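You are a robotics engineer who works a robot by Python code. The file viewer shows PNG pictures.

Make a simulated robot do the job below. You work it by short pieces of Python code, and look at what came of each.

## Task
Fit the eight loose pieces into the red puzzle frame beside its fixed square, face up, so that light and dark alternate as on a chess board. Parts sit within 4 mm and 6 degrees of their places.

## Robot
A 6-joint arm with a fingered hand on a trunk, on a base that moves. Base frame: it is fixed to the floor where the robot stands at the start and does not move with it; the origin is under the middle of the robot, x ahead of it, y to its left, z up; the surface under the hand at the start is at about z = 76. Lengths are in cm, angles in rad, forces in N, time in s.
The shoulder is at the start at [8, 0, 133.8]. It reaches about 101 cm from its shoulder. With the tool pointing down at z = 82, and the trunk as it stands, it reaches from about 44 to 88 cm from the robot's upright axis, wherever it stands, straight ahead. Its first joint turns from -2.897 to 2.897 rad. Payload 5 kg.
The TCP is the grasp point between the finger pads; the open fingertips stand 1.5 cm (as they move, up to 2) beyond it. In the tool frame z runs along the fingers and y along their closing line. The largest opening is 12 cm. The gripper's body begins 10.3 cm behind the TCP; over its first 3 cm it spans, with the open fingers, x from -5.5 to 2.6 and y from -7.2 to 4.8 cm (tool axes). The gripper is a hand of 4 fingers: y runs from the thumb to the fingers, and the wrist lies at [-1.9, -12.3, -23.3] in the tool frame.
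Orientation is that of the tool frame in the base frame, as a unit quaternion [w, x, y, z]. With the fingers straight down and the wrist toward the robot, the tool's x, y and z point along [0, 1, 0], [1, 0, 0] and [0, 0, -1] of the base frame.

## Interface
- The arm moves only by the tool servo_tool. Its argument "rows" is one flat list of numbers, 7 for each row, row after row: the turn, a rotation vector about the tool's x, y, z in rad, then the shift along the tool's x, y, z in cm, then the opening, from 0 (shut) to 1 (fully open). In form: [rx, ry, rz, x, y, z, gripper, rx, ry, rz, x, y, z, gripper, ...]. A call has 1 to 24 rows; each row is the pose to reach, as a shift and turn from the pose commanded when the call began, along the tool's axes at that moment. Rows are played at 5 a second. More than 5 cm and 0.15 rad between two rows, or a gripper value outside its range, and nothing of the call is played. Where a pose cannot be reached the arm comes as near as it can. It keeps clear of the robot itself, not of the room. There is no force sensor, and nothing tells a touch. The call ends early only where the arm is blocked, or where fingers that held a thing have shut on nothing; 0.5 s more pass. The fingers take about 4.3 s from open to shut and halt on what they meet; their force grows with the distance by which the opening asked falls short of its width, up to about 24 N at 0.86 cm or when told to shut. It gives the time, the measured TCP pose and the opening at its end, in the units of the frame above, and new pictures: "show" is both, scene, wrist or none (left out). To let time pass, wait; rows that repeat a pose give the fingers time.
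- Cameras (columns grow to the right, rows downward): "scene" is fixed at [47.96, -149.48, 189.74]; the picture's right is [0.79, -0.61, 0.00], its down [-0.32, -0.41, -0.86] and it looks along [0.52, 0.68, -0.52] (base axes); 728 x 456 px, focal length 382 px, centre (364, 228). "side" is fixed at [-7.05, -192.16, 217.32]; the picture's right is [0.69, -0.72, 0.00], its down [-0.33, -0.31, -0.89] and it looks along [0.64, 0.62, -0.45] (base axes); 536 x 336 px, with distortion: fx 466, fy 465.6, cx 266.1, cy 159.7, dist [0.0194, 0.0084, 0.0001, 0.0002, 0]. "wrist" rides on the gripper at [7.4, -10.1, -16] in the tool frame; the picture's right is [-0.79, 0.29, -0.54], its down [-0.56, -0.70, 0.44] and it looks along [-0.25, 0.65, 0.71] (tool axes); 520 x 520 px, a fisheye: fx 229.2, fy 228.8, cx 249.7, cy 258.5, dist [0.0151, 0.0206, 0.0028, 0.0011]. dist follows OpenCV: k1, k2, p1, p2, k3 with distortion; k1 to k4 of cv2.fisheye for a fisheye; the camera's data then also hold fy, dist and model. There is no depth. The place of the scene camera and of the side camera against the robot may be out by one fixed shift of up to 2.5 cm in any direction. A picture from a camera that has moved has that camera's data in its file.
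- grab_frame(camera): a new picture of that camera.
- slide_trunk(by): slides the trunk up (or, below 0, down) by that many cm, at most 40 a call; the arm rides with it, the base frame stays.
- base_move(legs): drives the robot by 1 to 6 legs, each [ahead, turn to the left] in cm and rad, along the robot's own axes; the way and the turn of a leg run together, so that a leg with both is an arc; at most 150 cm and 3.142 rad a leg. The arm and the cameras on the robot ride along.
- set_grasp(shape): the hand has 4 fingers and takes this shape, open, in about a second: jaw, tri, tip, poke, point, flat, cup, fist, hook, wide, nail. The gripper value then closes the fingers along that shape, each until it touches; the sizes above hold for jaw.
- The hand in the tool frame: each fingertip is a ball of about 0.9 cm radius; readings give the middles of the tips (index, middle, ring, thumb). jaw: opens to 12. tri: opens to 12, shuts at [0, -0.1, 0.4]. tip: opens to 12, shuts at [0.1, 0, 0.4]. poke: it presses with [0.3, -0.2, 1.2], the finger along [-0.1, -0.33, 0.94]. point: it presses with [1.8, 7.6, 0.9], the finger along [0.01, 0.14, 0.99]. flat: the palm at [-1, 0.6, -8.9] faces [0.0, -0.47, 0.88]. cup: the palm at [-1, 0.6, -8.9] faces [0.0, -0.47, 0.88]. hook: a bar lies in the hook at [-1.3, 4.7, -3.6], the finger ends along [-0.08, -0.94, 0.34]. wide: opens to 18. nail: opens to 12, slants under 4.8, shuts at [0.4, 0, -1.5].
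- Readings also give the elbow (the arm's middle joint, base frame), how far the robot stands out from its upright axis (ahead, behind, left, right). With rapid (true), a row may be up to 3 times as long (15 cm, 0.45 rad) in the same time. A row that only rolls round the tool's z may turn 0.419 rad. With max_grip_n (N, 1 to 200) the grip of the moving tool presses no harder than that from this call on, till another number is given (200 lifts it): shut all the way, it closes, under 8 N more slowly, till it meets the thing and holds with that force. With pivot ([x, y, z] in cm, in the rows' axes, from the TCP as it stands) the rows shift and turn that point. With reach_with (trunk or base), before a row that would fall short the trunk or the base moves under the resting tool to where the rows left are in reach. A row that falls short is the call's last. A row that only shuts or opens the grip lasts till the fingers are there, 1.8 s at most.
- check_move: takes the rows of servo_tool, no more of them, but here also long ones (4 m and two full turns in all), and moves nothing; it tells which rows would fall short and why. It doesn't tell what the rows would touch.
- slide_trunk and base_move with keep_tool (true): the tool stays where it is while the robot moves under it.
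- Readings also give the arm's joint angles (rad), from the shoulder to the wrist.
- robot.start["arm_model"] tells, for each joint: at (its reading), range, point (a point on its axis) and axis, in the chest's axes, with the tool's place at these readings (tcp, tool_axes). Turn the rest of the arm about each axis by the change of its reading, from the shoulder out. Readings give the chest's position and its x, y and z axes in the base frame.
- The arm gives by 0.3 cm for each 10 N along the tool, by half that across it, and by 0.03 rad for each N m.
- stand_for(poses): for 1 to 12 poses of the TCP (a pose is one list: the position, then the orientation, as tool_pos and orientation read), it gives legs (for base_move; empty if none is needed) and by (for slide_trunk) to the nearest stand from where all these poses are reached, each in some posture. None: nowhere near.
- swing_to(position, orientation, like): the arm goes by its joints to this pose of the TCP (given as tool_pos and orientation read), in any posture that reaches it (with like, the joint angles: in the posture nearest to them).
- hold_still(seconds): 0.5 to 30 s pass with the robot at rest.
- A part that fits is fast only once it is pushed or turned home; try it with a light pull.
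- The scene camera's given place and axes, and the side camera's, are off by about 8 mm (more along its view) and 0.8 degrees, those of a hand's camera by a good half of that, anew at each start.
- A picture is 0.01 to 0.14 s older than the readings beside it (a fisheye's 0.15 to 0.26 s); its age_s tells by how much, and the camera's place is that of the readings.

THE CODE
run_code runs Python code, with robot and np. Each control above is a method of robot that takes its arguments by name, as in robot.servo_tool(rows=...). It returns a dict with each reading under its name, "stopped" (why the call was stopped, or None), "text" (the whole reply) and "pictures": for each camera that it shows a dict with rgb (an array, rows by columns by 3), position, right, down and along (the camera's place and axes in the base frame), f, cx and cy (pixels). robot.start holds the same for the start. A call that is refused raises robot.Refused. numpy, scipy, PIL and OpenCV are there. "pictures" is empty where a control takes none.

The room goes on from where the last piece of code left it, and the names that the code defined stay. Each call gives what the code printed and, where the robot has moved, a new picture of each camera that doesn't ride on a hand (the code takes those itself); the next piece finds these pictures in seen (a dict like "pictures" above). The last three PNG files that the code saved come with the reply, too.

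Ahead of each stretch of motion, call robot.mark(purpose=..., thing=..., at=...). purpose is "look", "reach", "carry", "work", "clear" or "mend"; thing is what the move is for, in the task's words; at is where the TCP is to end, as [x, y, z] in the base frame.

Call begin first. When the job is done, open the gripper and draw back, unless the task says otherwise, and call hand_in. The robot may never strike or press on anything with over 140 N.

Request:
begin()

```text
The code runs in /workdir/runs/start0.
clock: 0.0
tool_pos: [54.08, -46.65, 101.94]
orientation: [-0.001, 0.707, 0.707, 0.0]
finger_gap: 11.97
shape: jaw
fingertips: [[0.77, 6.84, 0.4], [-1.42, 6.86, 0.47], [-3.59, 6.9, 0.09], [0.02, -6.9, 0.17]]
joint angles: [0.963, 0.75, 0.0, 1.511, 0.534, -1.817, -0.712]
elbow: [25.07, -25.19, 106.47]
trunk travel left (down, up): [-61.7, 22.3]
robot x, y, heading: [-0.05, -0.17, 0.005]
stands out: [63.3, 29.6, 33.8, 54.2]
chest position: [-0.02, -0.09, 133.81]
chest axes: [[1.0, 0.0, -0.0001], [0.0, 1.0, 0.0002], [0.0001, -0.0002, 1.0]]
at 0 s; pictures: scene, side
```

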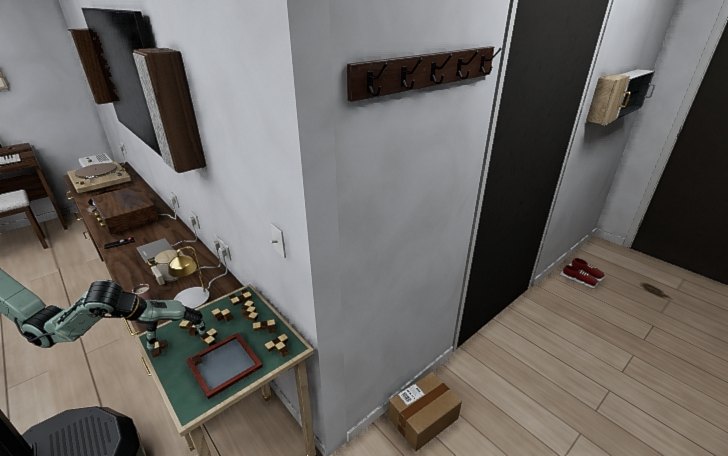

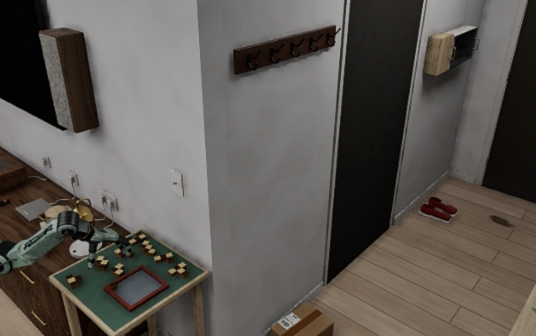

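```python
from PIL import Image
import cv2, json
print(robot.start.keys())
for k,v in robot.start.items():
    if k not in('pictures','text'): print(k,v)
for c,p in robot.start['pictures'].items():
    print(c,{k:v for k,v in p.items() if k!='rgb'})
w=robot.grab_frame(camera='wrist')
p=w['pictures']['wrist']
print({k:v for k,v in p.items() if k!='rgb'})
W0=p
Image.fromarray(p['rgb']).resize((1040,1040),Image.LANCZOS).save('w0.png')
s=robot.start['pictures']['scene']['rgb']
Image.fromarray(s).crop((120,270,330,440)).resize((1260,1020),Image.LANCZOS).save('s0.png')
s=robot.start['pictures']['side']['rgb']
Image.fromarray(s).crop((40,210,220,336)).resize((1260,882),Image.LANCZOS).save('d0.png')
```

```text
dict_keys(['stopped', 'text', 'clock', 'tool_pos', 'orientation', 'finger_gap', 'shape', 'fingertips', 'joint angles', 'elbow', 'trunk travel left (down, up)', 'robot x, y, heading', 'stands out', 'chest position', 'chest axes', 'pictures', 'arm_model'])
stopped None
clock 0.0
tool_pos [54.08, -46.65, 101.94]
orientation [-0.001, 0.707, 0.707, 0.0]
finger_gap 11.97
shape jaw
fingertips [[0.77, 6.84, 0.4], [-1.42, 6.86, 0.47], [-3.59, 6.9, 0.09], [0.02, -6.9, 0.17]]
joint angles [0.963, 0.75, 0.0, 1.511, 0.534, -1.817, -0.712]
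elbow [25.07, -25.19, 106.47]
trunk travel left (down, up) [-61.7, 22.3]
robot x, y, heading [-0.05, -0.17, 0.005]
stands out [63.3, 29.6, 33.8, 54.2]
chest position [-0.02, -0.09, 133.81]
chest axes [[1.0, 0.0, -0.0001], [0.0, 1.0, 0.0002], [0.0001, -0.0002, 1.0]]
arm_model {'at': [0.96395, 0.75032, 0.0, 1.51093, 0.53477, -1.81741, -0.71157], 'range': [[-2.86234, 2.86234], [-1.15192, 2.16421], [0.0, 0.0], [0.03491, 2.56563], [-2.86234, 2.86234], [-2.00713, 2.00713], [-3.00197, 3.00197]], 'point': [[7.99, 0.03, 10.51], [7.99, 0.02, 0.01], [12.74, -6.82, -8.92], [25.44, -25.11, -27.12], [31.63, -34.02, -23.18], [41.79, -48.66, -8.46], [46.0, -48.66, -14.05]], 'axis': [[0.0001, -0.0002, -1.0], [-0.8214, -0.5703, 0.0], [0.0, 0.0, 0.0], [-0.8214, -0.5703, 0.0], [0.4396, -0.6331, 0.6371], [-0.5217, -0.7574, -0.3927], [0.6018, -0.0003, -0.7987]], 'slides': [False, False, False, False, False, False, False], 'tcp': [54.08, -46.72, -31.76], 'tool_axes': [[0.0001, 1.0, -0.0003], [1.0, -0.0001, 0.0], [0.0, -0.0003, -1.0]]}
scene {'position': array([  47.96, -149.48,  189.74]), 'right': array([ 0.7912, -0.6116,  0.    ]), 'down': array([-0.3159, -0.4087, -0.8562]), 'along': array([ 0.5237,  0.6774, -0.5166]), 'f': 381.9, 'cx': 364.0, 'cy': 228.0, 'age_s': 0.117}
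wrist {'position': array([ 44.17, -39.38, 118.03]), 'right': array([ 0.2886, -0.7902,  0.5407]), 'down': array([-0.7001, -0.5594, -0.4439]), 'along': array([ 0.6532, -0.2504, -0.7147]), 'f': 229.2, 'cx': 249.7, 'cy': 258.5, 'fy': 228.8, 'dist': array([0.0151, 0.0206, 0.0028, 0.0011]), 'model': 'fisheye', 'age_s': 0.204}
side {'position': array([  -7.05, -192.16,  217.32]), 'right': array([ 0.6911, -0.7227,  0.    ]), 'down': array([-0.3263, -0.312 , -0.8923]), 'along': array([ 0.6449,  0.6167, -0.4515]), 'f': 466.0, 'cx': 266.1, 'cy': 159.7, 'fy': 465.6, 'dist': array([0.0194, 0.0084, 0.0001, 0.0002, 0.    ]), 'model': 'radial', 'age_s': 0.13}
{'position': array([ 44.17, -39.38, 118.03]), 'right': array([ 0.2886, -0.7902,  0.5407]), 'down': array([-0.7001, -0.5594, -0.4439]), 'along': array([ 0.6532, -0.2504, -0.7147]), 'f': 229.2, 'cx': 249.7, 'cy': 258.5, 'fy': 228.8, 'dist': array([0.0151, 0.0206, 0.0028, 0.0011]), 'model': 'fisheye', 'age_s': 0.204}
at 0 s; pictures: w0.png, s0.png, d0.png
```

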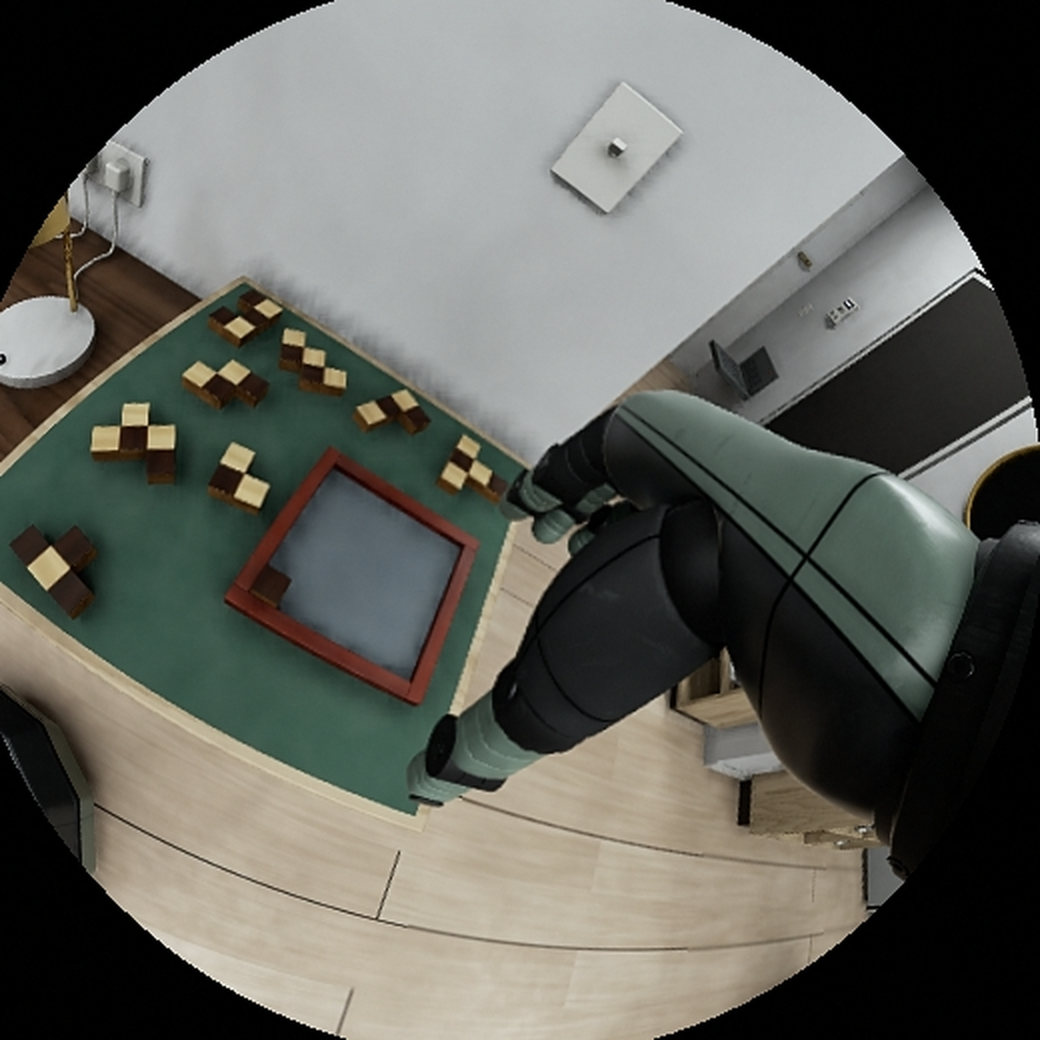

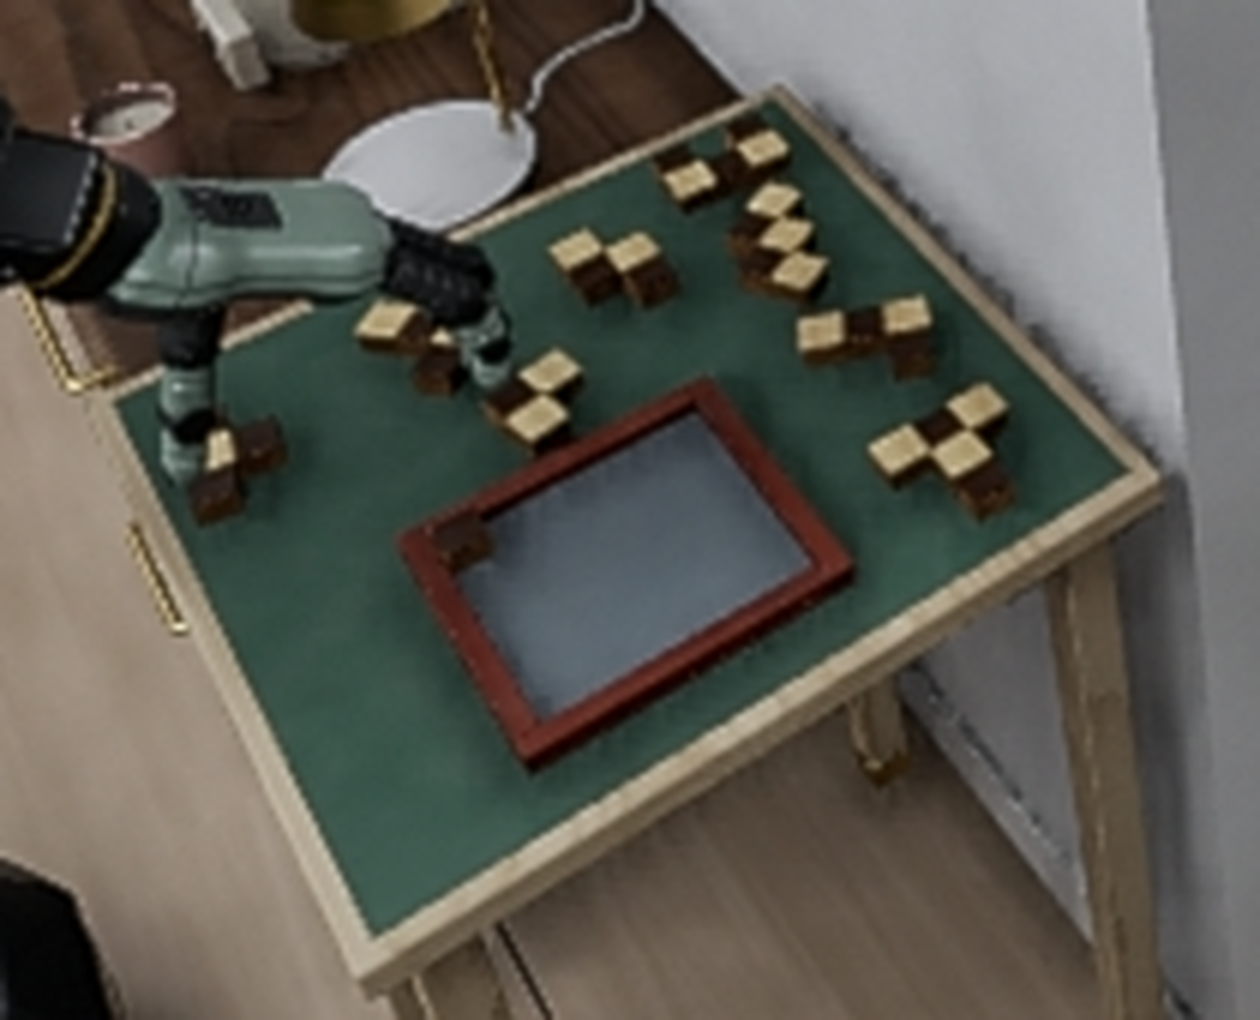

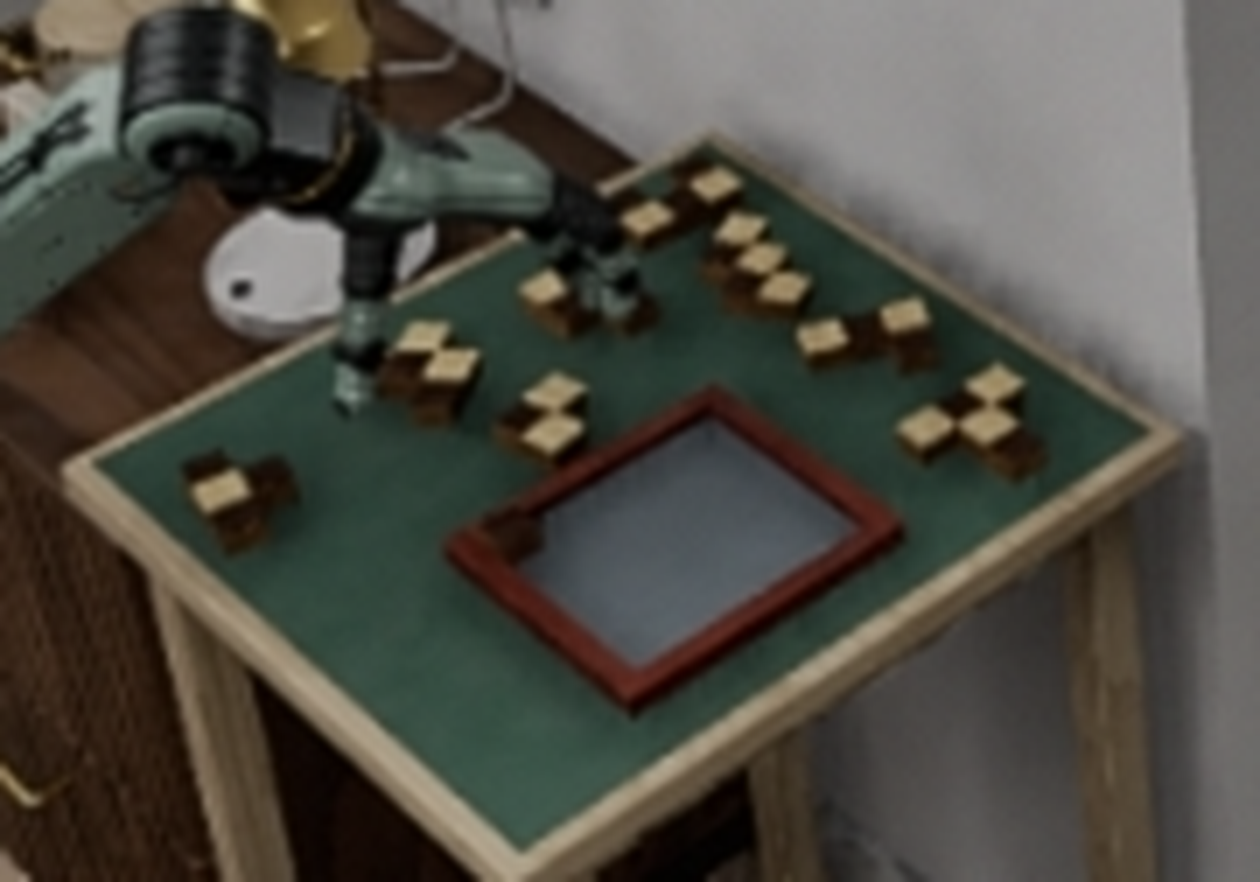

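```python
import time
from scipy.spatial.transform import Rotation as Rot
from scipy.optimize import least_squares
from PIL import ImageDraw
def camR(p): return np.array([p['right'],p['down'],p['along']])
def proj(p,P):
    P=np.asarray(P,float)
    X=(P-p['position'])@camR(p).T
    x,y,z=X[...,0],X[...,1],X[...,2]
    fx=p['f'];fy=p.get('fy',fx)
    if p.get('model')=='fisheye':
        r=np.hypot(x,y)+1e-12; th=np.arctan2(r,z);k=p['dist']
        td=th*(1+k[0]*th**2+k[1]*th**4+k[2]*th**6+k[3]*th**8)
        u=x/r*td;v=y/r*td
    else:
        u=x/z;v=y/z
        if 'dist' in p:
            k1,k2,p1,p2,k3=p['dist'];r2=u*u+v*v
            g=1+k1*r2+k2*r2**2+k3*r2**3
            u,v=u*g+2*p1*u*v+p2*(r2+2*u*u),v*g+p1*(r2+2*v*v)+2*p2*u*v
    return np.stack([fx*u+p['cx'],fy*v+p['cy']],-1)
def ray(p,uv):
    uv=np.asarray(uv,float)
    fx=p['f'];fy=p.get('fy',fx)
    u=(uv[...,0]-p['cx'])/fx;v=(uv[...,1]-p['cy'])/fy
    if p.get('model')=='fisheye':
        td=np.hypot(u,v)+1e-12;th=td.copy();k=p['dist']
        for i in range(30):
            f=th*(1+k[0]*th**2+k[1]*th**4+k[2]*th**6+k[3]*th**8)-td
            th=th-f/(1+3*k[0]*th**2+5*k[1]*th**4+7*k[2]*th**6+9*k[3]*th**8)
        d=np.stack([np.sin(th)*u/td,np.sin(th)*v/td,np.cos(th)],-1)
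    else:
        if 'dist' in p:
            k1,k2=p['dist'][:2];u0,v0=u,v
            for i in range(10):
                r2=u*u+v*v;g=1+k1*r2+k2*r2*r2;u=u0/g;v=v0/g
        d=np.stack([u,v,np.ones_like(u)],-1)
    d=d@camR(p)
    return d/np.linalg.norm(d,axis=-1,keepdims=True)
def onz(p,uv,z):
    d=ray(p,uv);t=(z-p['position'][2])/d[...,2]
    return p['position']+d*t[...,None]
def rect(p,z,x0,x1,y0,y1,s=15,grid=5):
    # up = +x, left=+y
    xs=x1-(np.arange(int((x1-x0)*s))+.5)/s; ys=y1-(np.arange(int((y1-y0)*s))+.5)/s
    X,Y=np.meshgrid(xs,ys,indexing='ij')
    uv=proj(p,np.stack([X,Y,np.full_like(X,z)],-1)).astype(np.float32)
    im=cv2.remap(np.ascontiguousarray(p['rgb']),uv[...,0],uv[...,1],cv2.INTER_CUBIC)
    im=Image.fromarray(np.clip(im,0,255).astype(np.uint8))
    if grid:
        d=ImageDraw.Draw(im)
        for x in np.arange(np.ceil(x0/grid)*grid,x1,grid):
            d.text((2,(x1-x)*s-5),'%g'%x,fill=(255,255,0))
            for y in np.arange(np.ceil(y0/grid)*grid,y1,grid):
                a,b=(y1-y)*s,(x1-x)*s
                d.line([a-3,b,a+3,b],fill=(0,255,255));d.line([a,b-3,a,b+3],fill=(0,255,255))
        for y in np.arange(np.ceil(y0/grid)*grid,y1,grid): d.text(((y1-y)*s-8,2),'%g'%y,fill=(255,255,0))
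    return im
def avg(cam,n=8):
    ps=[robot.grab_frame(camera=cam)['pictures'][cam] for i in range(n)]
    p=dict(ps[-1]);p['rgb']=np.mean([q['rgb'].astype(np.float32) for q in ps],0)
    return p
t=time.time();W0=avg('wrist',6);print(time.time()-t)
S0=avg('scene',4);D0=avg('side',4)
rect(W0,78,25,105,-65,15,14).save('a.png')
rect(S0,78,25,105,-65,15,14).save('b.png')
rect(D0,78,25,105,-65,15,14).save('c.png')
```

```text
4.2818076610565186
at 0 s; pictures: a.png, b.png, c.png
```

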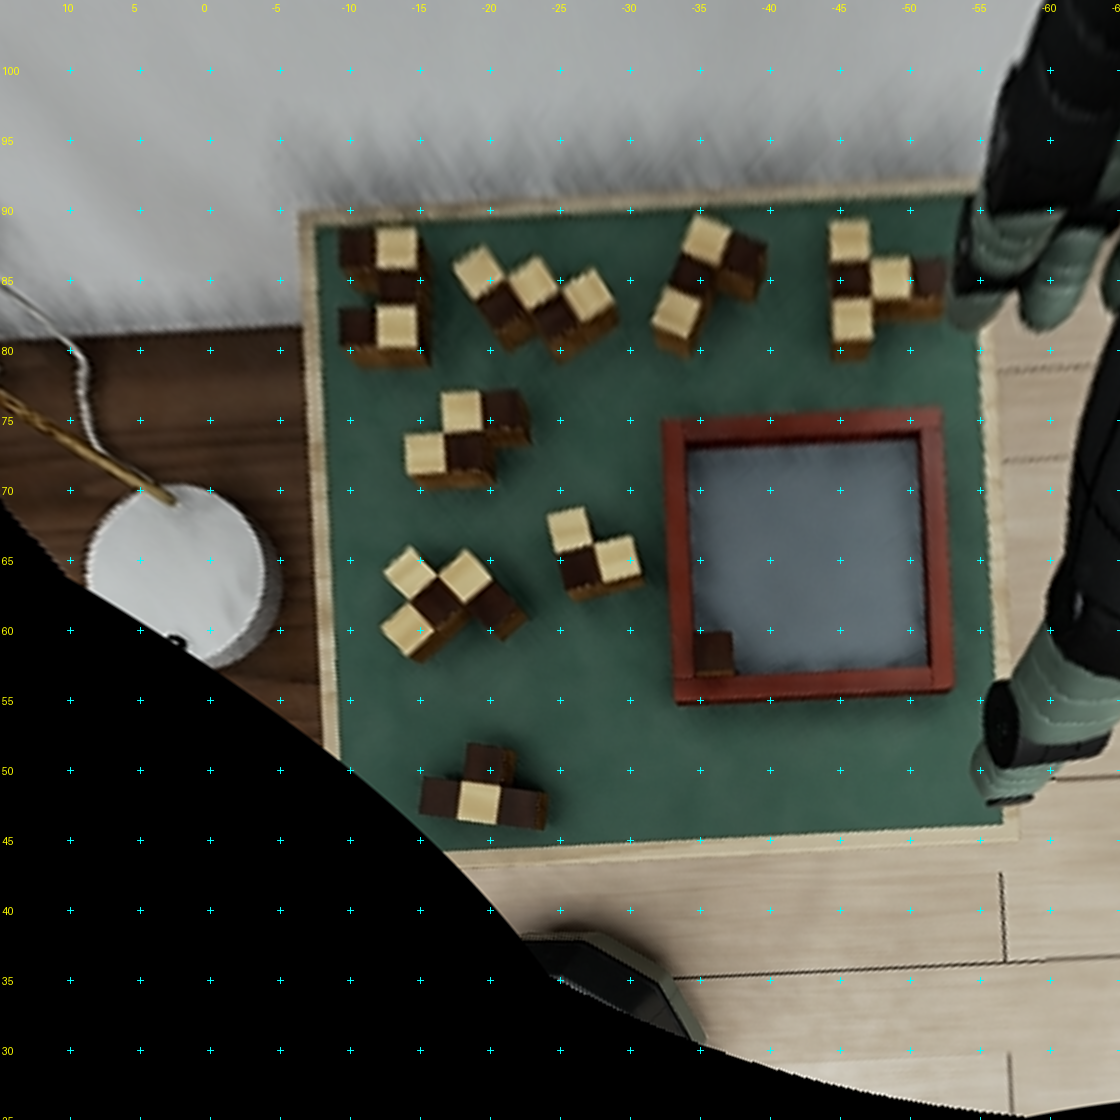

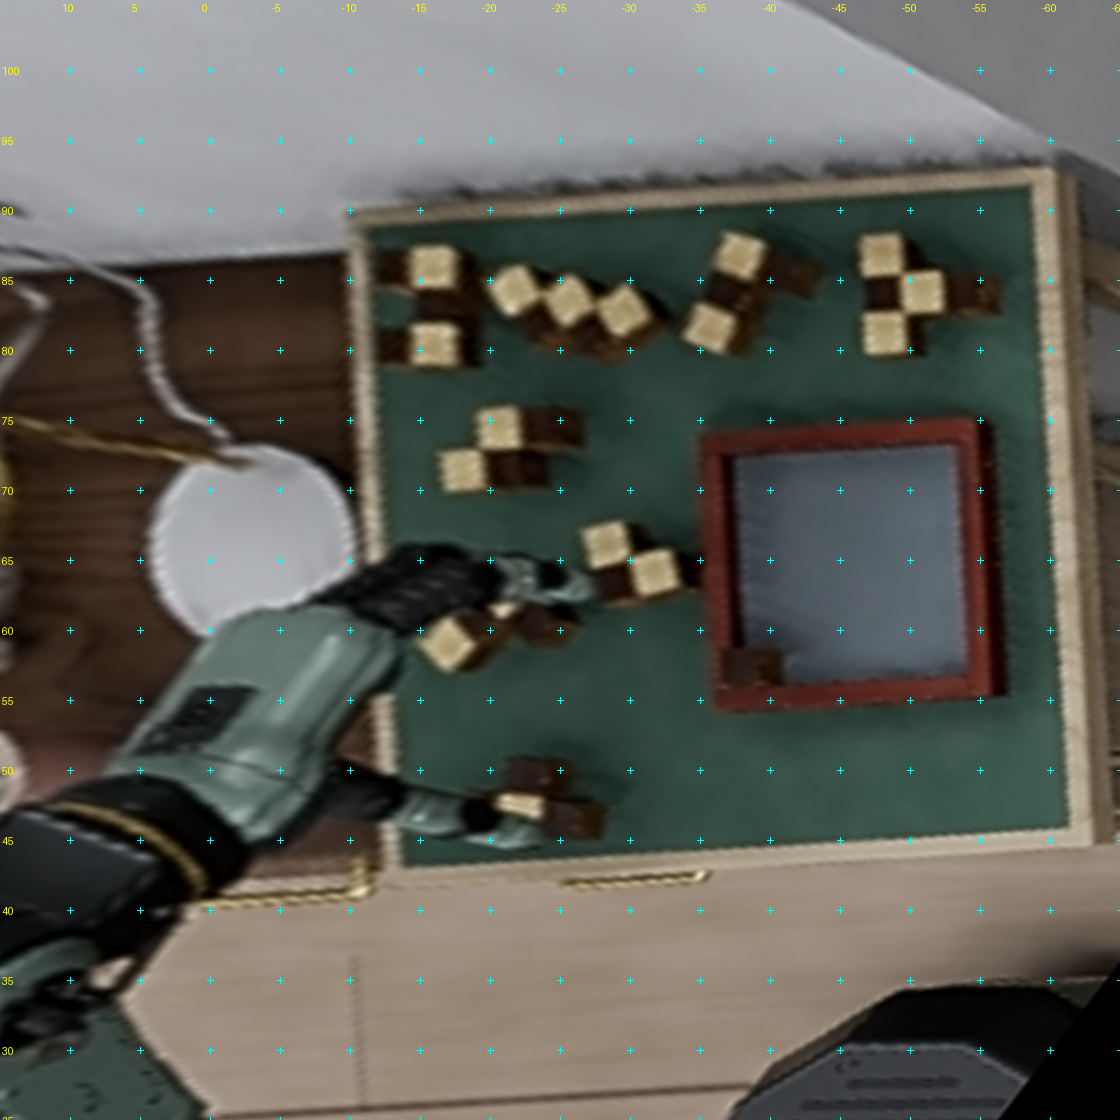

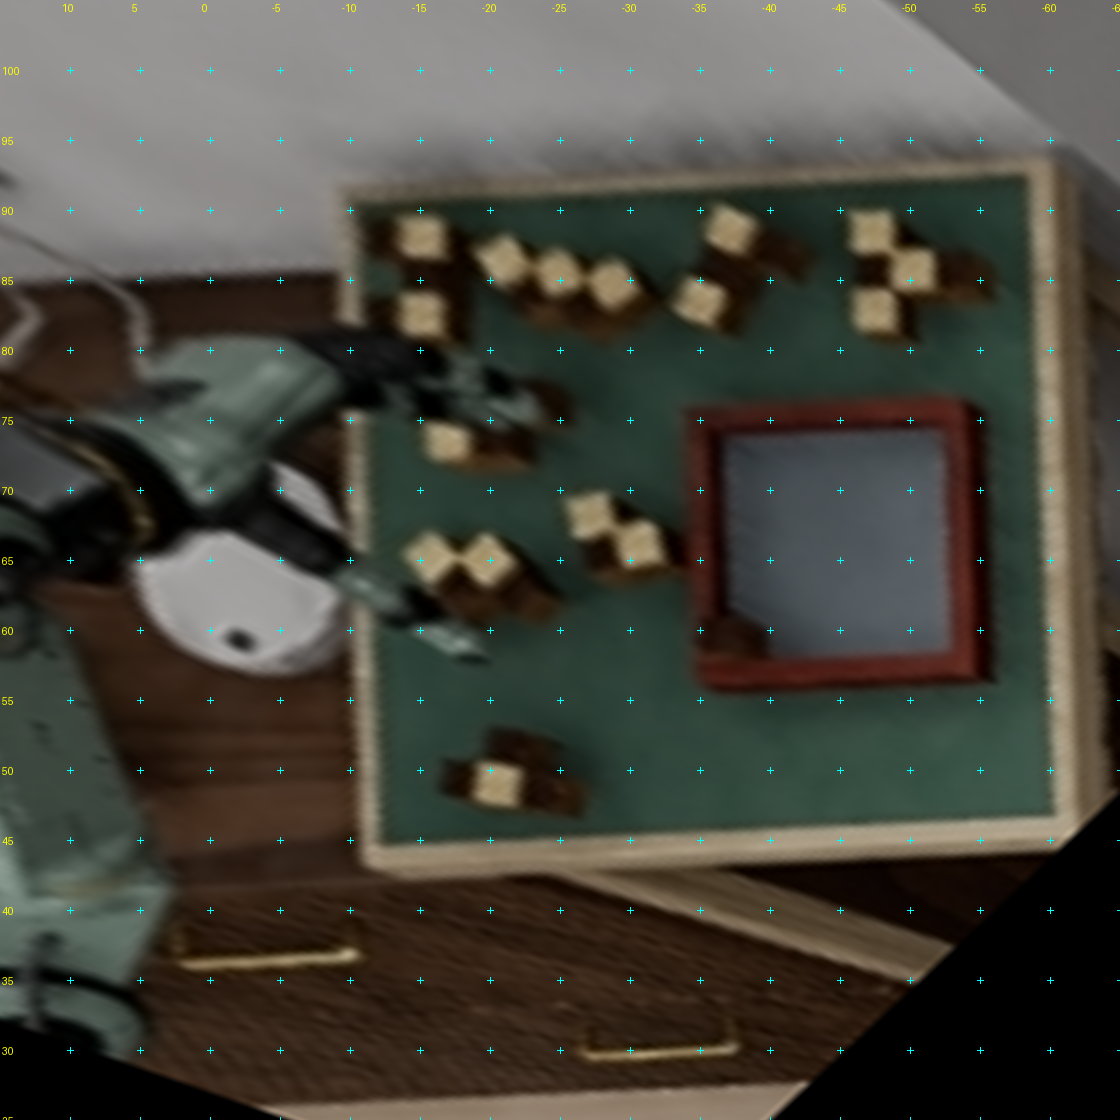

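```python
# cells in (u,v) with u=right(-y), v=up(+x); 1=light
PC={'U':[(0,2,0),(1,2,1),(1,1,0),(1,0,1),(0,0,0)],
'W':[(0,2,1),(0,1,0),(1,1,1),(1,0,0),(2,0,1)],
'L':[(0,0,1),(0,1,0),(0,2,1),(1,2,0)],
'T':[(0,0,1),(0,1,0),(0,2,1),(1,1,1),(2,1,0)],
'S':[(0,0,1),(1,0,0),(1,1,1),(2,1,0)],
'V':[(0,1,1),(0,0,0),(1,0,1)],
'F':[(0,0,0),(0,1,1),(1,0,1),(-1,0,1),(1,-1,0)],
't':[(0,0,1),(-1,0,0),(1,0,0),(0,1,0)]}
def rot(c,k):
    u,v=c[0],c[1]
    for i in range(k%4): u,v=-v,u
    return (u,v)
pl={}
for n,cs in PC.items():
    pl[n]=[]
    for k in range(4):
        for du in range(-3,9):
            for dv in range(-3,9):
                q=[(rot(c,k)[0]+du,rot(c,k)[1]+dv) for c in cs]
                if all(0<=a<6 and 0<=b<6 and (a,b)!=(0,0) and (a+b)%2==c[2] for (a,b),c in zip(q,cs)):
                    pl[n].append((k,du,dv,frozenset(q)))
sols=[]
def rec(used,occ):
    if len(used)==8: sols.append(dict(used));return
    c=next((a,b) for b in range(6) for a in range(6) if (a,b) not in occ)
    for n in PC:
        if n in used: continue
        for p in pl[n]:
            if c in p[3] and not(p[3]&occ):
                used[n]=p;rec(used,occ|p[3]);del used[n]
rec({},frozenset([(0,0)]))
print(len(sols))
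def show(s):
    g=[['#']*6 for i in range(6)]
    for n,p in s.items():
        for a,b in p[3]: g[5-b][a]=n
    print('\n'.join(' '.join(r) for r in g));print({n:p[:3] for n,p in s.items()})
for s in sols: show(s)
def u8(a): return np.clip(a,0,255).astype(np.uint8)
def crop(p,x0,y0,x1,y1,s,g=1.0):
    a=255*(np.clip(p['rgb'],0,255)/255.)**g
    return Image.fromarray(u8(a)).crop((x0,y0,x1,y1)).resize(((x1-x0)*s,(y1-y0)*s),Image.BICUBIC)
crop(W0,0,130,150,320,7,.7).save('a.png')
crop(W0,100,180,270,370,7,.7).save('b.png')
crop(S0,0,200,330,456,4,.7).save('c.png')
```

```text
1
U U F t t t
U F F F t W
U U T F W W
T T T W W L
V V T S S L
# V S S L L
{'V': (2, 1, 1), 'S': (2, 4, 1), 'L': (2, 5, 2), 'T': (2, 2, 3), 'W': (1, 5, 2), 'U': (2, 1, 5), 'F': (0, 2, 4), 't': (2, 4, 5)}
at 0 s; pictures: a.png, b.png, c.png
```

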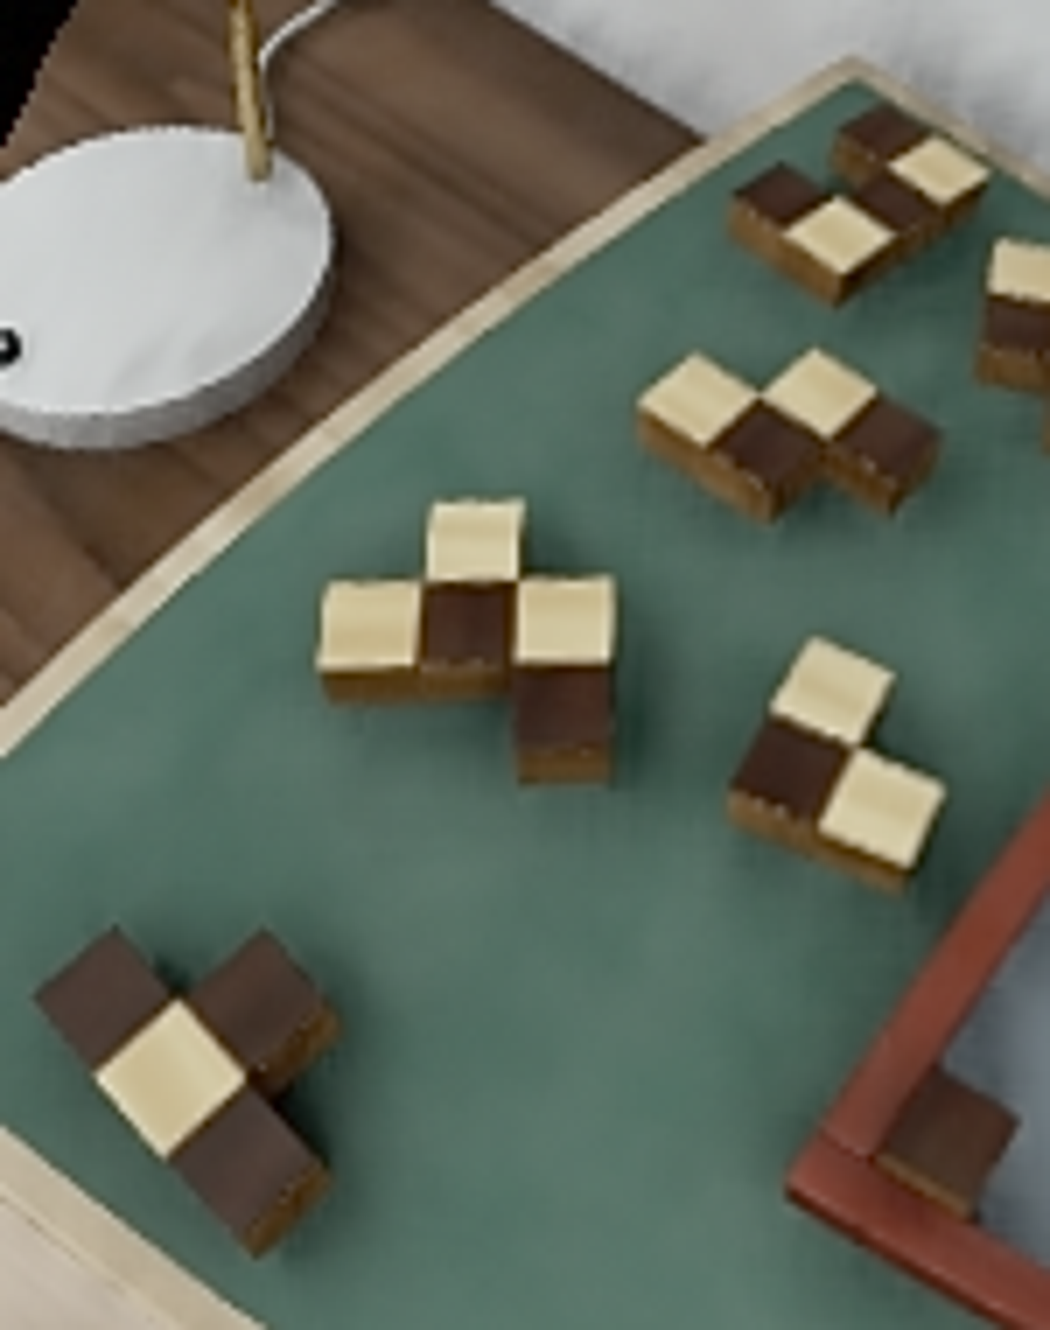

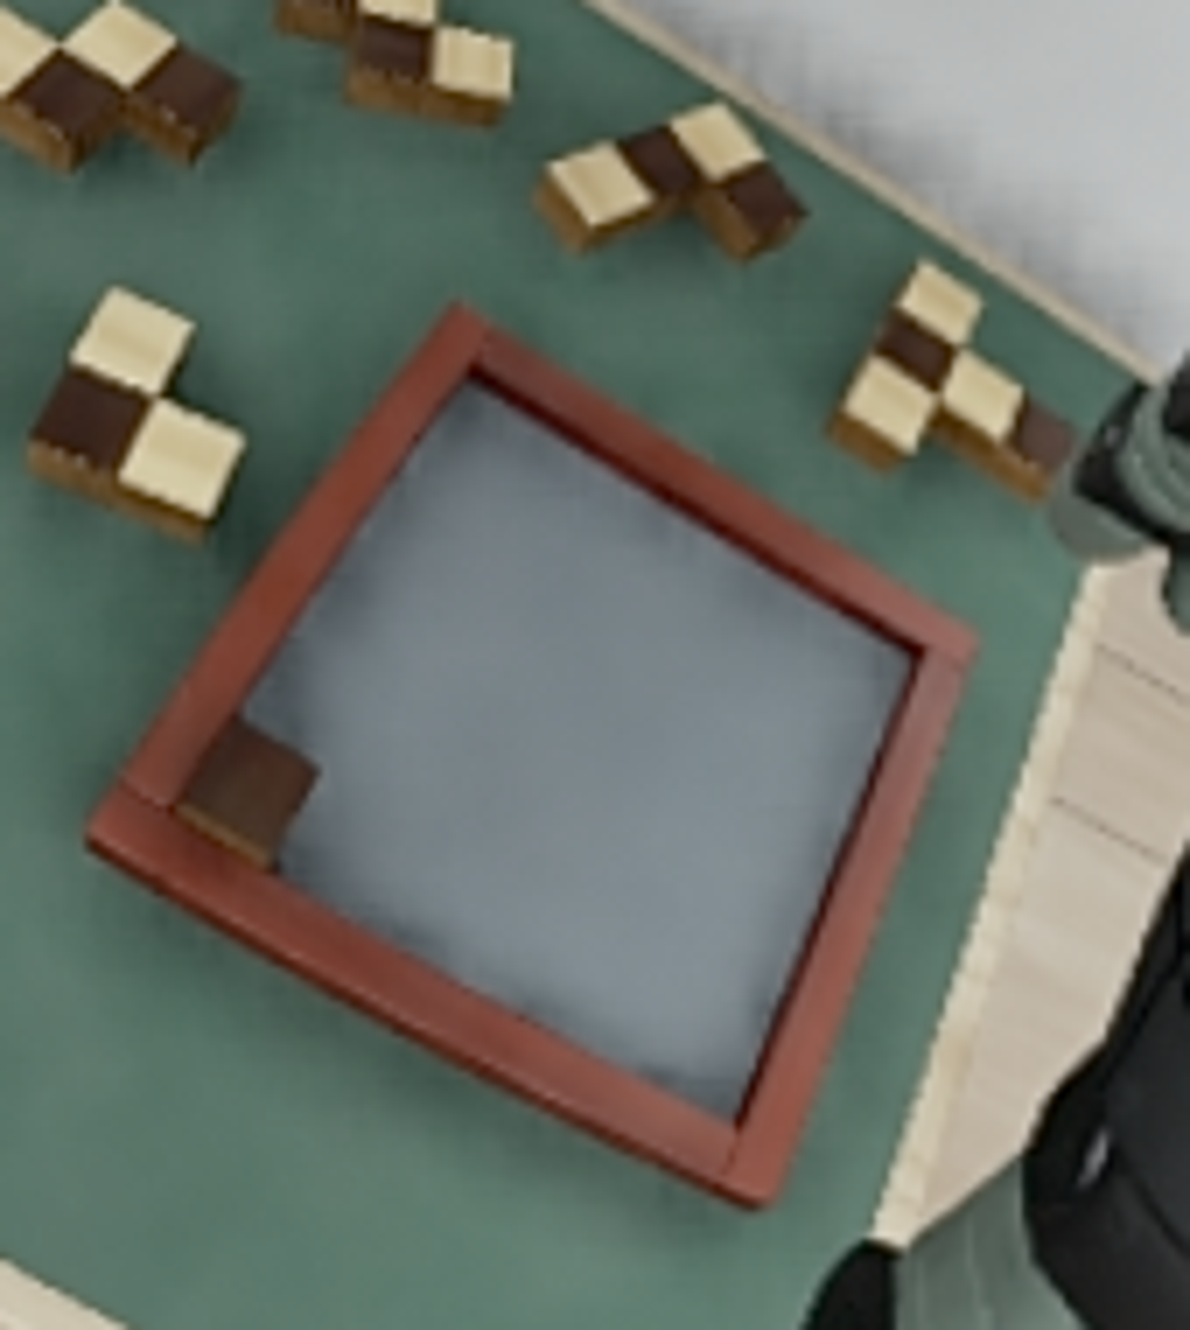

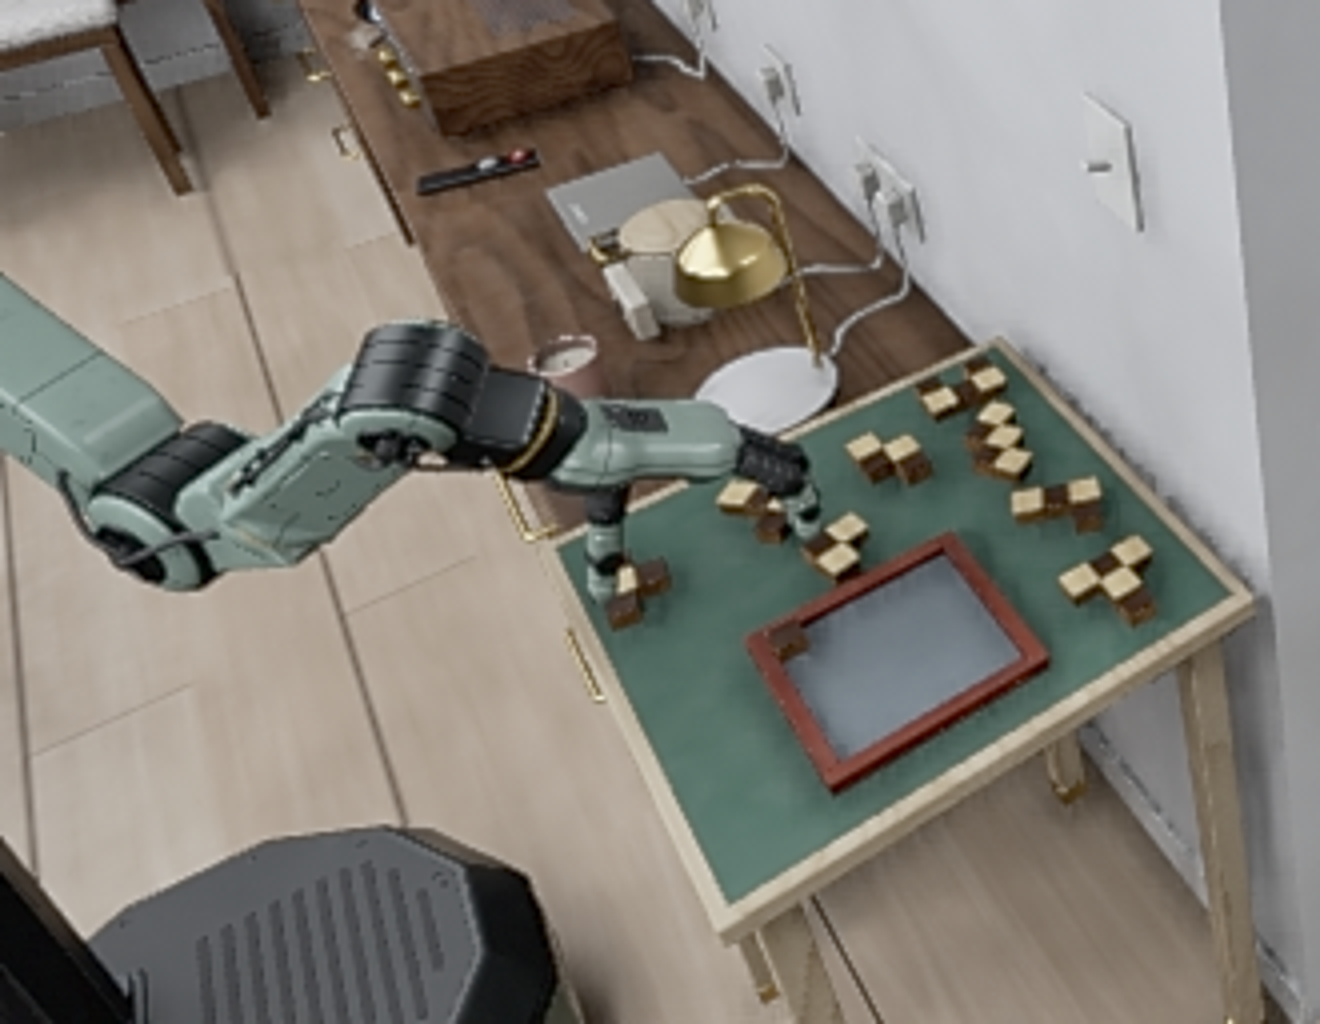

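```python
from scipy.ndimage import map_coordinates, gaussian_filter1d
G=dict(P=2.9,g=0.05,H=1.9,zt=76.0,fin=8.8,fw=1.5,fh=1.3,ff=0.3)
def Rz(a): c,s=np.cos(a),np.sin(a);return np.array([[c,-s,0],[s,c,0],[0,0,1.]])
B0=Rz(-np.pi/2)   # (u,v,z)->world at theta 0
def T_(R,t): T=np.eye(4);T[:3,:3]=R;T[:3,3]=t;return T
def ap(T,P): return np.asarray(P,float)@T[:3,:3].T+T[:3,3]
def flat(x,y,th,z): return T_(Rz(th)@B0,[x,y,z])
PC['#']=[(0,0,0)]
def piece_edges(n,G):
    # local: origin = centre of cell (0,0), z=0 at top. returns list (A,B,kind)
    cs={(c[0],c[1]):c[2] for c in PC[n]};P,g,H=G['P'],G['g'],G['H'];E=[]
    for (u,v),col in cs.items():
        for d in [(1,0),(0,1),(-1,0),(0,-1)]:
            t=(-d[1],d[0]);c=np.array([u*P,v*P]);D=np.array(d);Tt=np.array(t)
            if (u+d[0],v+d[1]) in cs:
                if col==1:
                    a=c+D*P/2-Tt*(P/2-g);b=c+D*P/2+Tt*(P/2-g)
                    E.append((np.r_[a,0],np.r_[b,0],'in'))
            else:
                ends=[];cv=[]
                for s in(-1,1):
                    n1=(u+s*t[0],v+s*t[1]);n2=(n1[0]+d[0],n1[1]+d[1])
                    e=P/2-g if n1 not in cs else (P/2+g if n2 in cs else P/2)
                    ends.append(c+D*(P/2-g)+s*Tt*e);cv.append(n1 not in cs)
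                E.append((np.r_[ends[0],0],np.r_[ends[1],0],'tl' if col else 'td'))
                E.append((np.r_[ends[0],-H],np.r_[ends[1],-H],'bot'))
                if cv[1]: E.append((np.r_[ends[1],0],np.r_[ends[1],-H],'ver'))
    return E
def piece_boxes(n,G):
    cs={(c[0],c[1]) for c in PC[n]};P,g,H=G['P'],G['g'],G['H'];B=[];h=P/2-g
    for u,v in cs:
        B.append(([u*P-h,v*P-h,-H],[u*P+h+(P if (u+1,v) in cs else 0),v*P+h,0]))
        if (u,v+1) in cs: B.append(([u*P-h,v*P-h,-H],[u*P+h,v*P+h+P,0]))
    return B
def frame_edges(G):
    # local origin: centre of frame, z=0 table
    a,b,h,f=G['fin'],G['fin']+G['fw'],G['fh'],G['ff'];E=[]
    q=[(1,-1),(1,1),(-1,1),(-1,-1)]
    for i in range(4):
        p0,p1=np.array(q[i],float),np.array(q[(i+1)%4],float)
        for r,z,k in[(a,h,'fit'),(b,h,'fot'),(a,f,'fib'),(b,0,'fob')]:
            E.append((np.r_[p0*r,z],np.r_[p1*r,z],k))
    return E
def frame_boxes(G):
    a,b,h=G['fin'],G['fin']+G['fw'],G['fh']
    return [([-b,-b,0],[-a,b,h]),([a,-b,0],[b,b,h]),([-b,-b,0],[b,-a,h]),([-b,a,0],[b,b,h])]
def edges(n,G): return frame_edges(G) if n=='frame' else piece_edges(n,G)
def boxes(n,G): return frame_boxes(G) if n=='frame' else piece_boxes(n,G)
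def visible(C,Pw,objs,G,eps=0.012):
    vis=np.ones(len(Pw),bool)
    for n,T in objs.items():
        Ti=np.linalg.inv(T);c=ap(Ti,C);d=ap(Ti,Pw)-c;d[np.abs(d)<1e-9]=1e-9
        for lo,hi in boxes(n,G):
            t0=(np.array(lo)+eps-c)/d;t1=(np.array(hi)-eps-c)/d
            tn=np.minimum(t0,t1).max(1);tf=np.maximum(t0,t1).min(1)
            vis&=~((tn<tf)&(tn<1)&(tf>0))
    return vis
def overlay(p,objs,G,box=None,s=5,g=.7,M=None):
    if box is None: box=(0,0,520,520)
    im=crop(p,*box,s,g);d=ImageDraw.Draw(im)
    for n,T in objs.items():
        pts=np.concatenate([A+(B-A)*np.linspace(0,1,max(4,int(np.linalg.norm(B-A)*4)))[:,None] for A,B,k in edges(n,G)])
        Pw=ap(T,pts);Pw=Pw[visible(p['position'],Pw,objs,G)]
        for u,v in (proj(p,Pw)+.5-box[:2])*s: d.rectangle([u-.5,v-.5,u+.5,v+.5],fill=(0,255,255))
    if M is not None:
        for m in M.values():
            for u,v in (m['uv']+.5-box[:2])*s: d.rectangle([u-1,v-1,u+1,v+1],fill=(255,0,255))
    return im
def measure(p,objs,G,names=None,rng=2.0,mask=None,kinds=None,step=0.4,minc=9):
    img=p['rgb'].astype(np.float32);M={}
    # all visible edge samples, for clutter test
    S={}
    for n,T in objs.items():
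        E=edges(n,G);ei=[];tt=[]
        for i,(A,B,k) in enumerate(E):
            L=np.linalg.norm(B-A);m=max(2,int((L-.7)/step)+1)
            t=np.linspace(.35/L,1-.35/L,m);ei+=[i]*m;tt+=list(t)
        ei=np.array(ei);tt=np.array(tt);A=np.array([e[0] for e in E])[ei];B=np.array([e[1] for e in E])[ei];K=np.array([e[2] for e in E])[ei]
        Pw=ap(T,A+(B-A)*tt[:,None]);Pw2=ap(T,A+(B-A)*(tt[:,None]+.001))
        uv=proj(p,Pw);tg=proj(p,Pw2)-uv;tg/=np.linalg.norm(tg,axis=1,keepdims=True)
        ok=visible(p['position'],Pw,objs,G)&(uv.min(1)>5)&(uv[:,0]<img.shape[1]-6)&(uv[:,1]<img.shape[0]-6)
        if p.get('model')=='fisheye': ok&=np.hypot(uv[:,0]-p['cx'],uv[:,1]-p['cy'])<262
        S[n]=dict(ei=ei[ok],tt=tt[ok],K=K[ok],uv=uv[ok],nr=np.c_[-tg[:,1],tg[:,0]][ok])
    alluv=np.concatenate([s['uv'] for s in S.values()]);allnr=np.concatenate([s['nr'] for s in S.values()])
    for n,s in S.items():
        if names is not None and n not in names or len(s['uv'])==0: continue
        uv,nr=s['uv'],s['nr'];ok=np.ones(len(uv),bool)
        dd=alluv[None]-uv[:,None];dn=np.abs((dd*nr[:,None]).sum(-1));dt=np.abs(dd[...,0]*nr[:,None,1]-dd[...,1]*nr[:,None,0])
        clut=((dn>.35)&(dn<2.3)&(dt<2.5)&(np.abs(nr@allnr.T)>.9)).any(1)
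        ok&=~clut|np.isin(s['K'],['tl','in'])
        if kinds is not None: ok&=np.isin(s['K'],kinds)
        if mask is not None: ok&=~mask[np.round(uv[:,1]).astype(int),np.round(uv[:,0]).astype(int)]
        o=np.arange(-rng-2,rng+2.01,.25);tg=np.c_[nr[:,1],-nr[:,0]];prof=0
        for a in(-.8,0,.8):
            q=(uv[:,None]+a*tg[:,None]+o[None,:,None]*nr[:,None]).astype(np.float32)
            prof=prof+cv2.remap(img,q[...,0],q[...,1],cv2.INTER_CUBIC)/3
        gr=np.linalg.norm(gaussian_filter1d(prof,2.0,axis=1,order=1),axis=-1)*4
        gr=gr[:,7:-7];oo=o[7:-7];j=gr.argmax(1);ok&=(j>0)&(j<len(oo)-1);j=np.clip(j,1,len(oo)-2);r=np.arange(len(j))
        a,b,c=gr[r,j-1],gr[r,j],gr[r,j+1];off=oo[j]+.25*.5*(a-c)/(a-2*b+c-1e-9);ok&=b>minc
        if ok.sum(): M[n]=dict(ei=s['ei'][ok],tt=s['tt'][ok],K=s['K'][ok],uv=(uv+off[:,None]*nr)[ok],nr=nr[ok],w=np.clip(b[ok]/35,.3,1))
    return M
def resid(p,T,n,G,m,E=None):
    if E is None: E=edges(n,G);E=(np.array([e[0] for e in E]),np.array([e[1] for e in E]))
    A,B=E[0][m['ei']],E[1][m['ei']]
    r=((proj(p,ap(T,A+(B-A)*m['tt'][:,None]))-m['uv'])*m['nr']).sum(1)
    r=r+G.get('bl',0)*np.isin(m['K'],['tl','in'])
    return r*m['w']
d=np.radians
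# x,y of cell (0,0), theta
PO={'U':[81.6,-10.5,0],'W':[80.7,-22.4,d(35)],'L':[82.6,-33.3,d(-22)],'T':[82.1,-45.9,d(2)],'S':[72.6,-15.3,d(1)],'V':[64.6,-26.2,d(12)],'F':[62,-16.2,d(43)],'t':[47.7,-19.3,d(-5)],'frame':[66.0,-42.8,d(2.7)]}
def world(PO,G):
    o={n:flat(*v,G['zt']+(0 if n=='frame' else G['H'])) for n,v in PO.items()}
    if 'frame' in o: o['#']=o['frame']@T_(np.eye(3),[-2.5*G['P']+G.get('du',0),-2.5*G['P']+G.get('du',0),G['ff']+G['H']+G.get('dh',0)])
    return o
def fit1(p,PO,G,gk,rng,mask=None):
    M=measure(p,world(PO,G),G,rng=rng,mask=mask);ns=list(PO)
    def un(x):
        G2=dict(G);G2.update(zip(gk,x[:len(gk)]));return {n:list(x[len(gk)+3*i:len(gk)+3*i+3]) for i,n in enumerate(ns)},G2
    def f(x):
        P2,G2=un(x);o=world(P2,G2);return np.concatenate([resid(p,o[n],n,G2,m) for n,m in M.items()])
    r=least_squares(f,np.r_[[G[k] for k in gk],np.concatenate([PO[n] for n in ns])],loss='soft_l1',f_scale=.25)
    print(len(r.fun),np.median(np.abs(r.fun)));return (*un(r.x),M)
G['bl']=0
for rng,gk in[(3,[]),(2.5,[]),(2,['P','H','fin','fw']),(1.5,['P','H','fin','fw','g','fh','ff']),(1.2,['P','H','fin','fw','g','fh','ff','bl']),(1.2,['P','H','fin','fw','g','fh','ff','bl'])]:
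    PO,G,M=fit1(W0,PO,G,gk,rng)
print({k:round(float(v),3) for k,v in G.items()});print({n:np.round([v[0],v[1],np.degrees(v[2])],2).tolist() for n,v in PO.items()})
overlay(W0,world(PO,G),G,(0,130,270,370),5).save('a.png')
```

```text
1143 0.20602083031256901
1125 0.2109278052982485
1149 0.0919644863733845
1132 0.08479620343456591
1235 0.08059766773028108
1143 0.07701355659690509
{'P': 2.821, 'g': 0.043, 'H': 1.881, 'zt': 76.0, 'fin': 8.506, 'fw': 1.587, 'fh': 1.734, 'ff': 0.76, 'bl': 0.067}
{'U': [81.78, -10.47, 0.02], 'W': [80.96, -22.24, 33.34], 'L': [82.77, -33.31, -22.05], 'T': [82.31, -45.94, 2.04], 'S': [72.68, -15.28, 4.22], 'V': [64.5, -26.33, 13.63], 'F': [61.99, -16.1, 42.53], 't': [47.65, -19.14, -7.62], 'frame': [65.6, -42.72, 2.7]}
at 0 s; pictures: a.png
```

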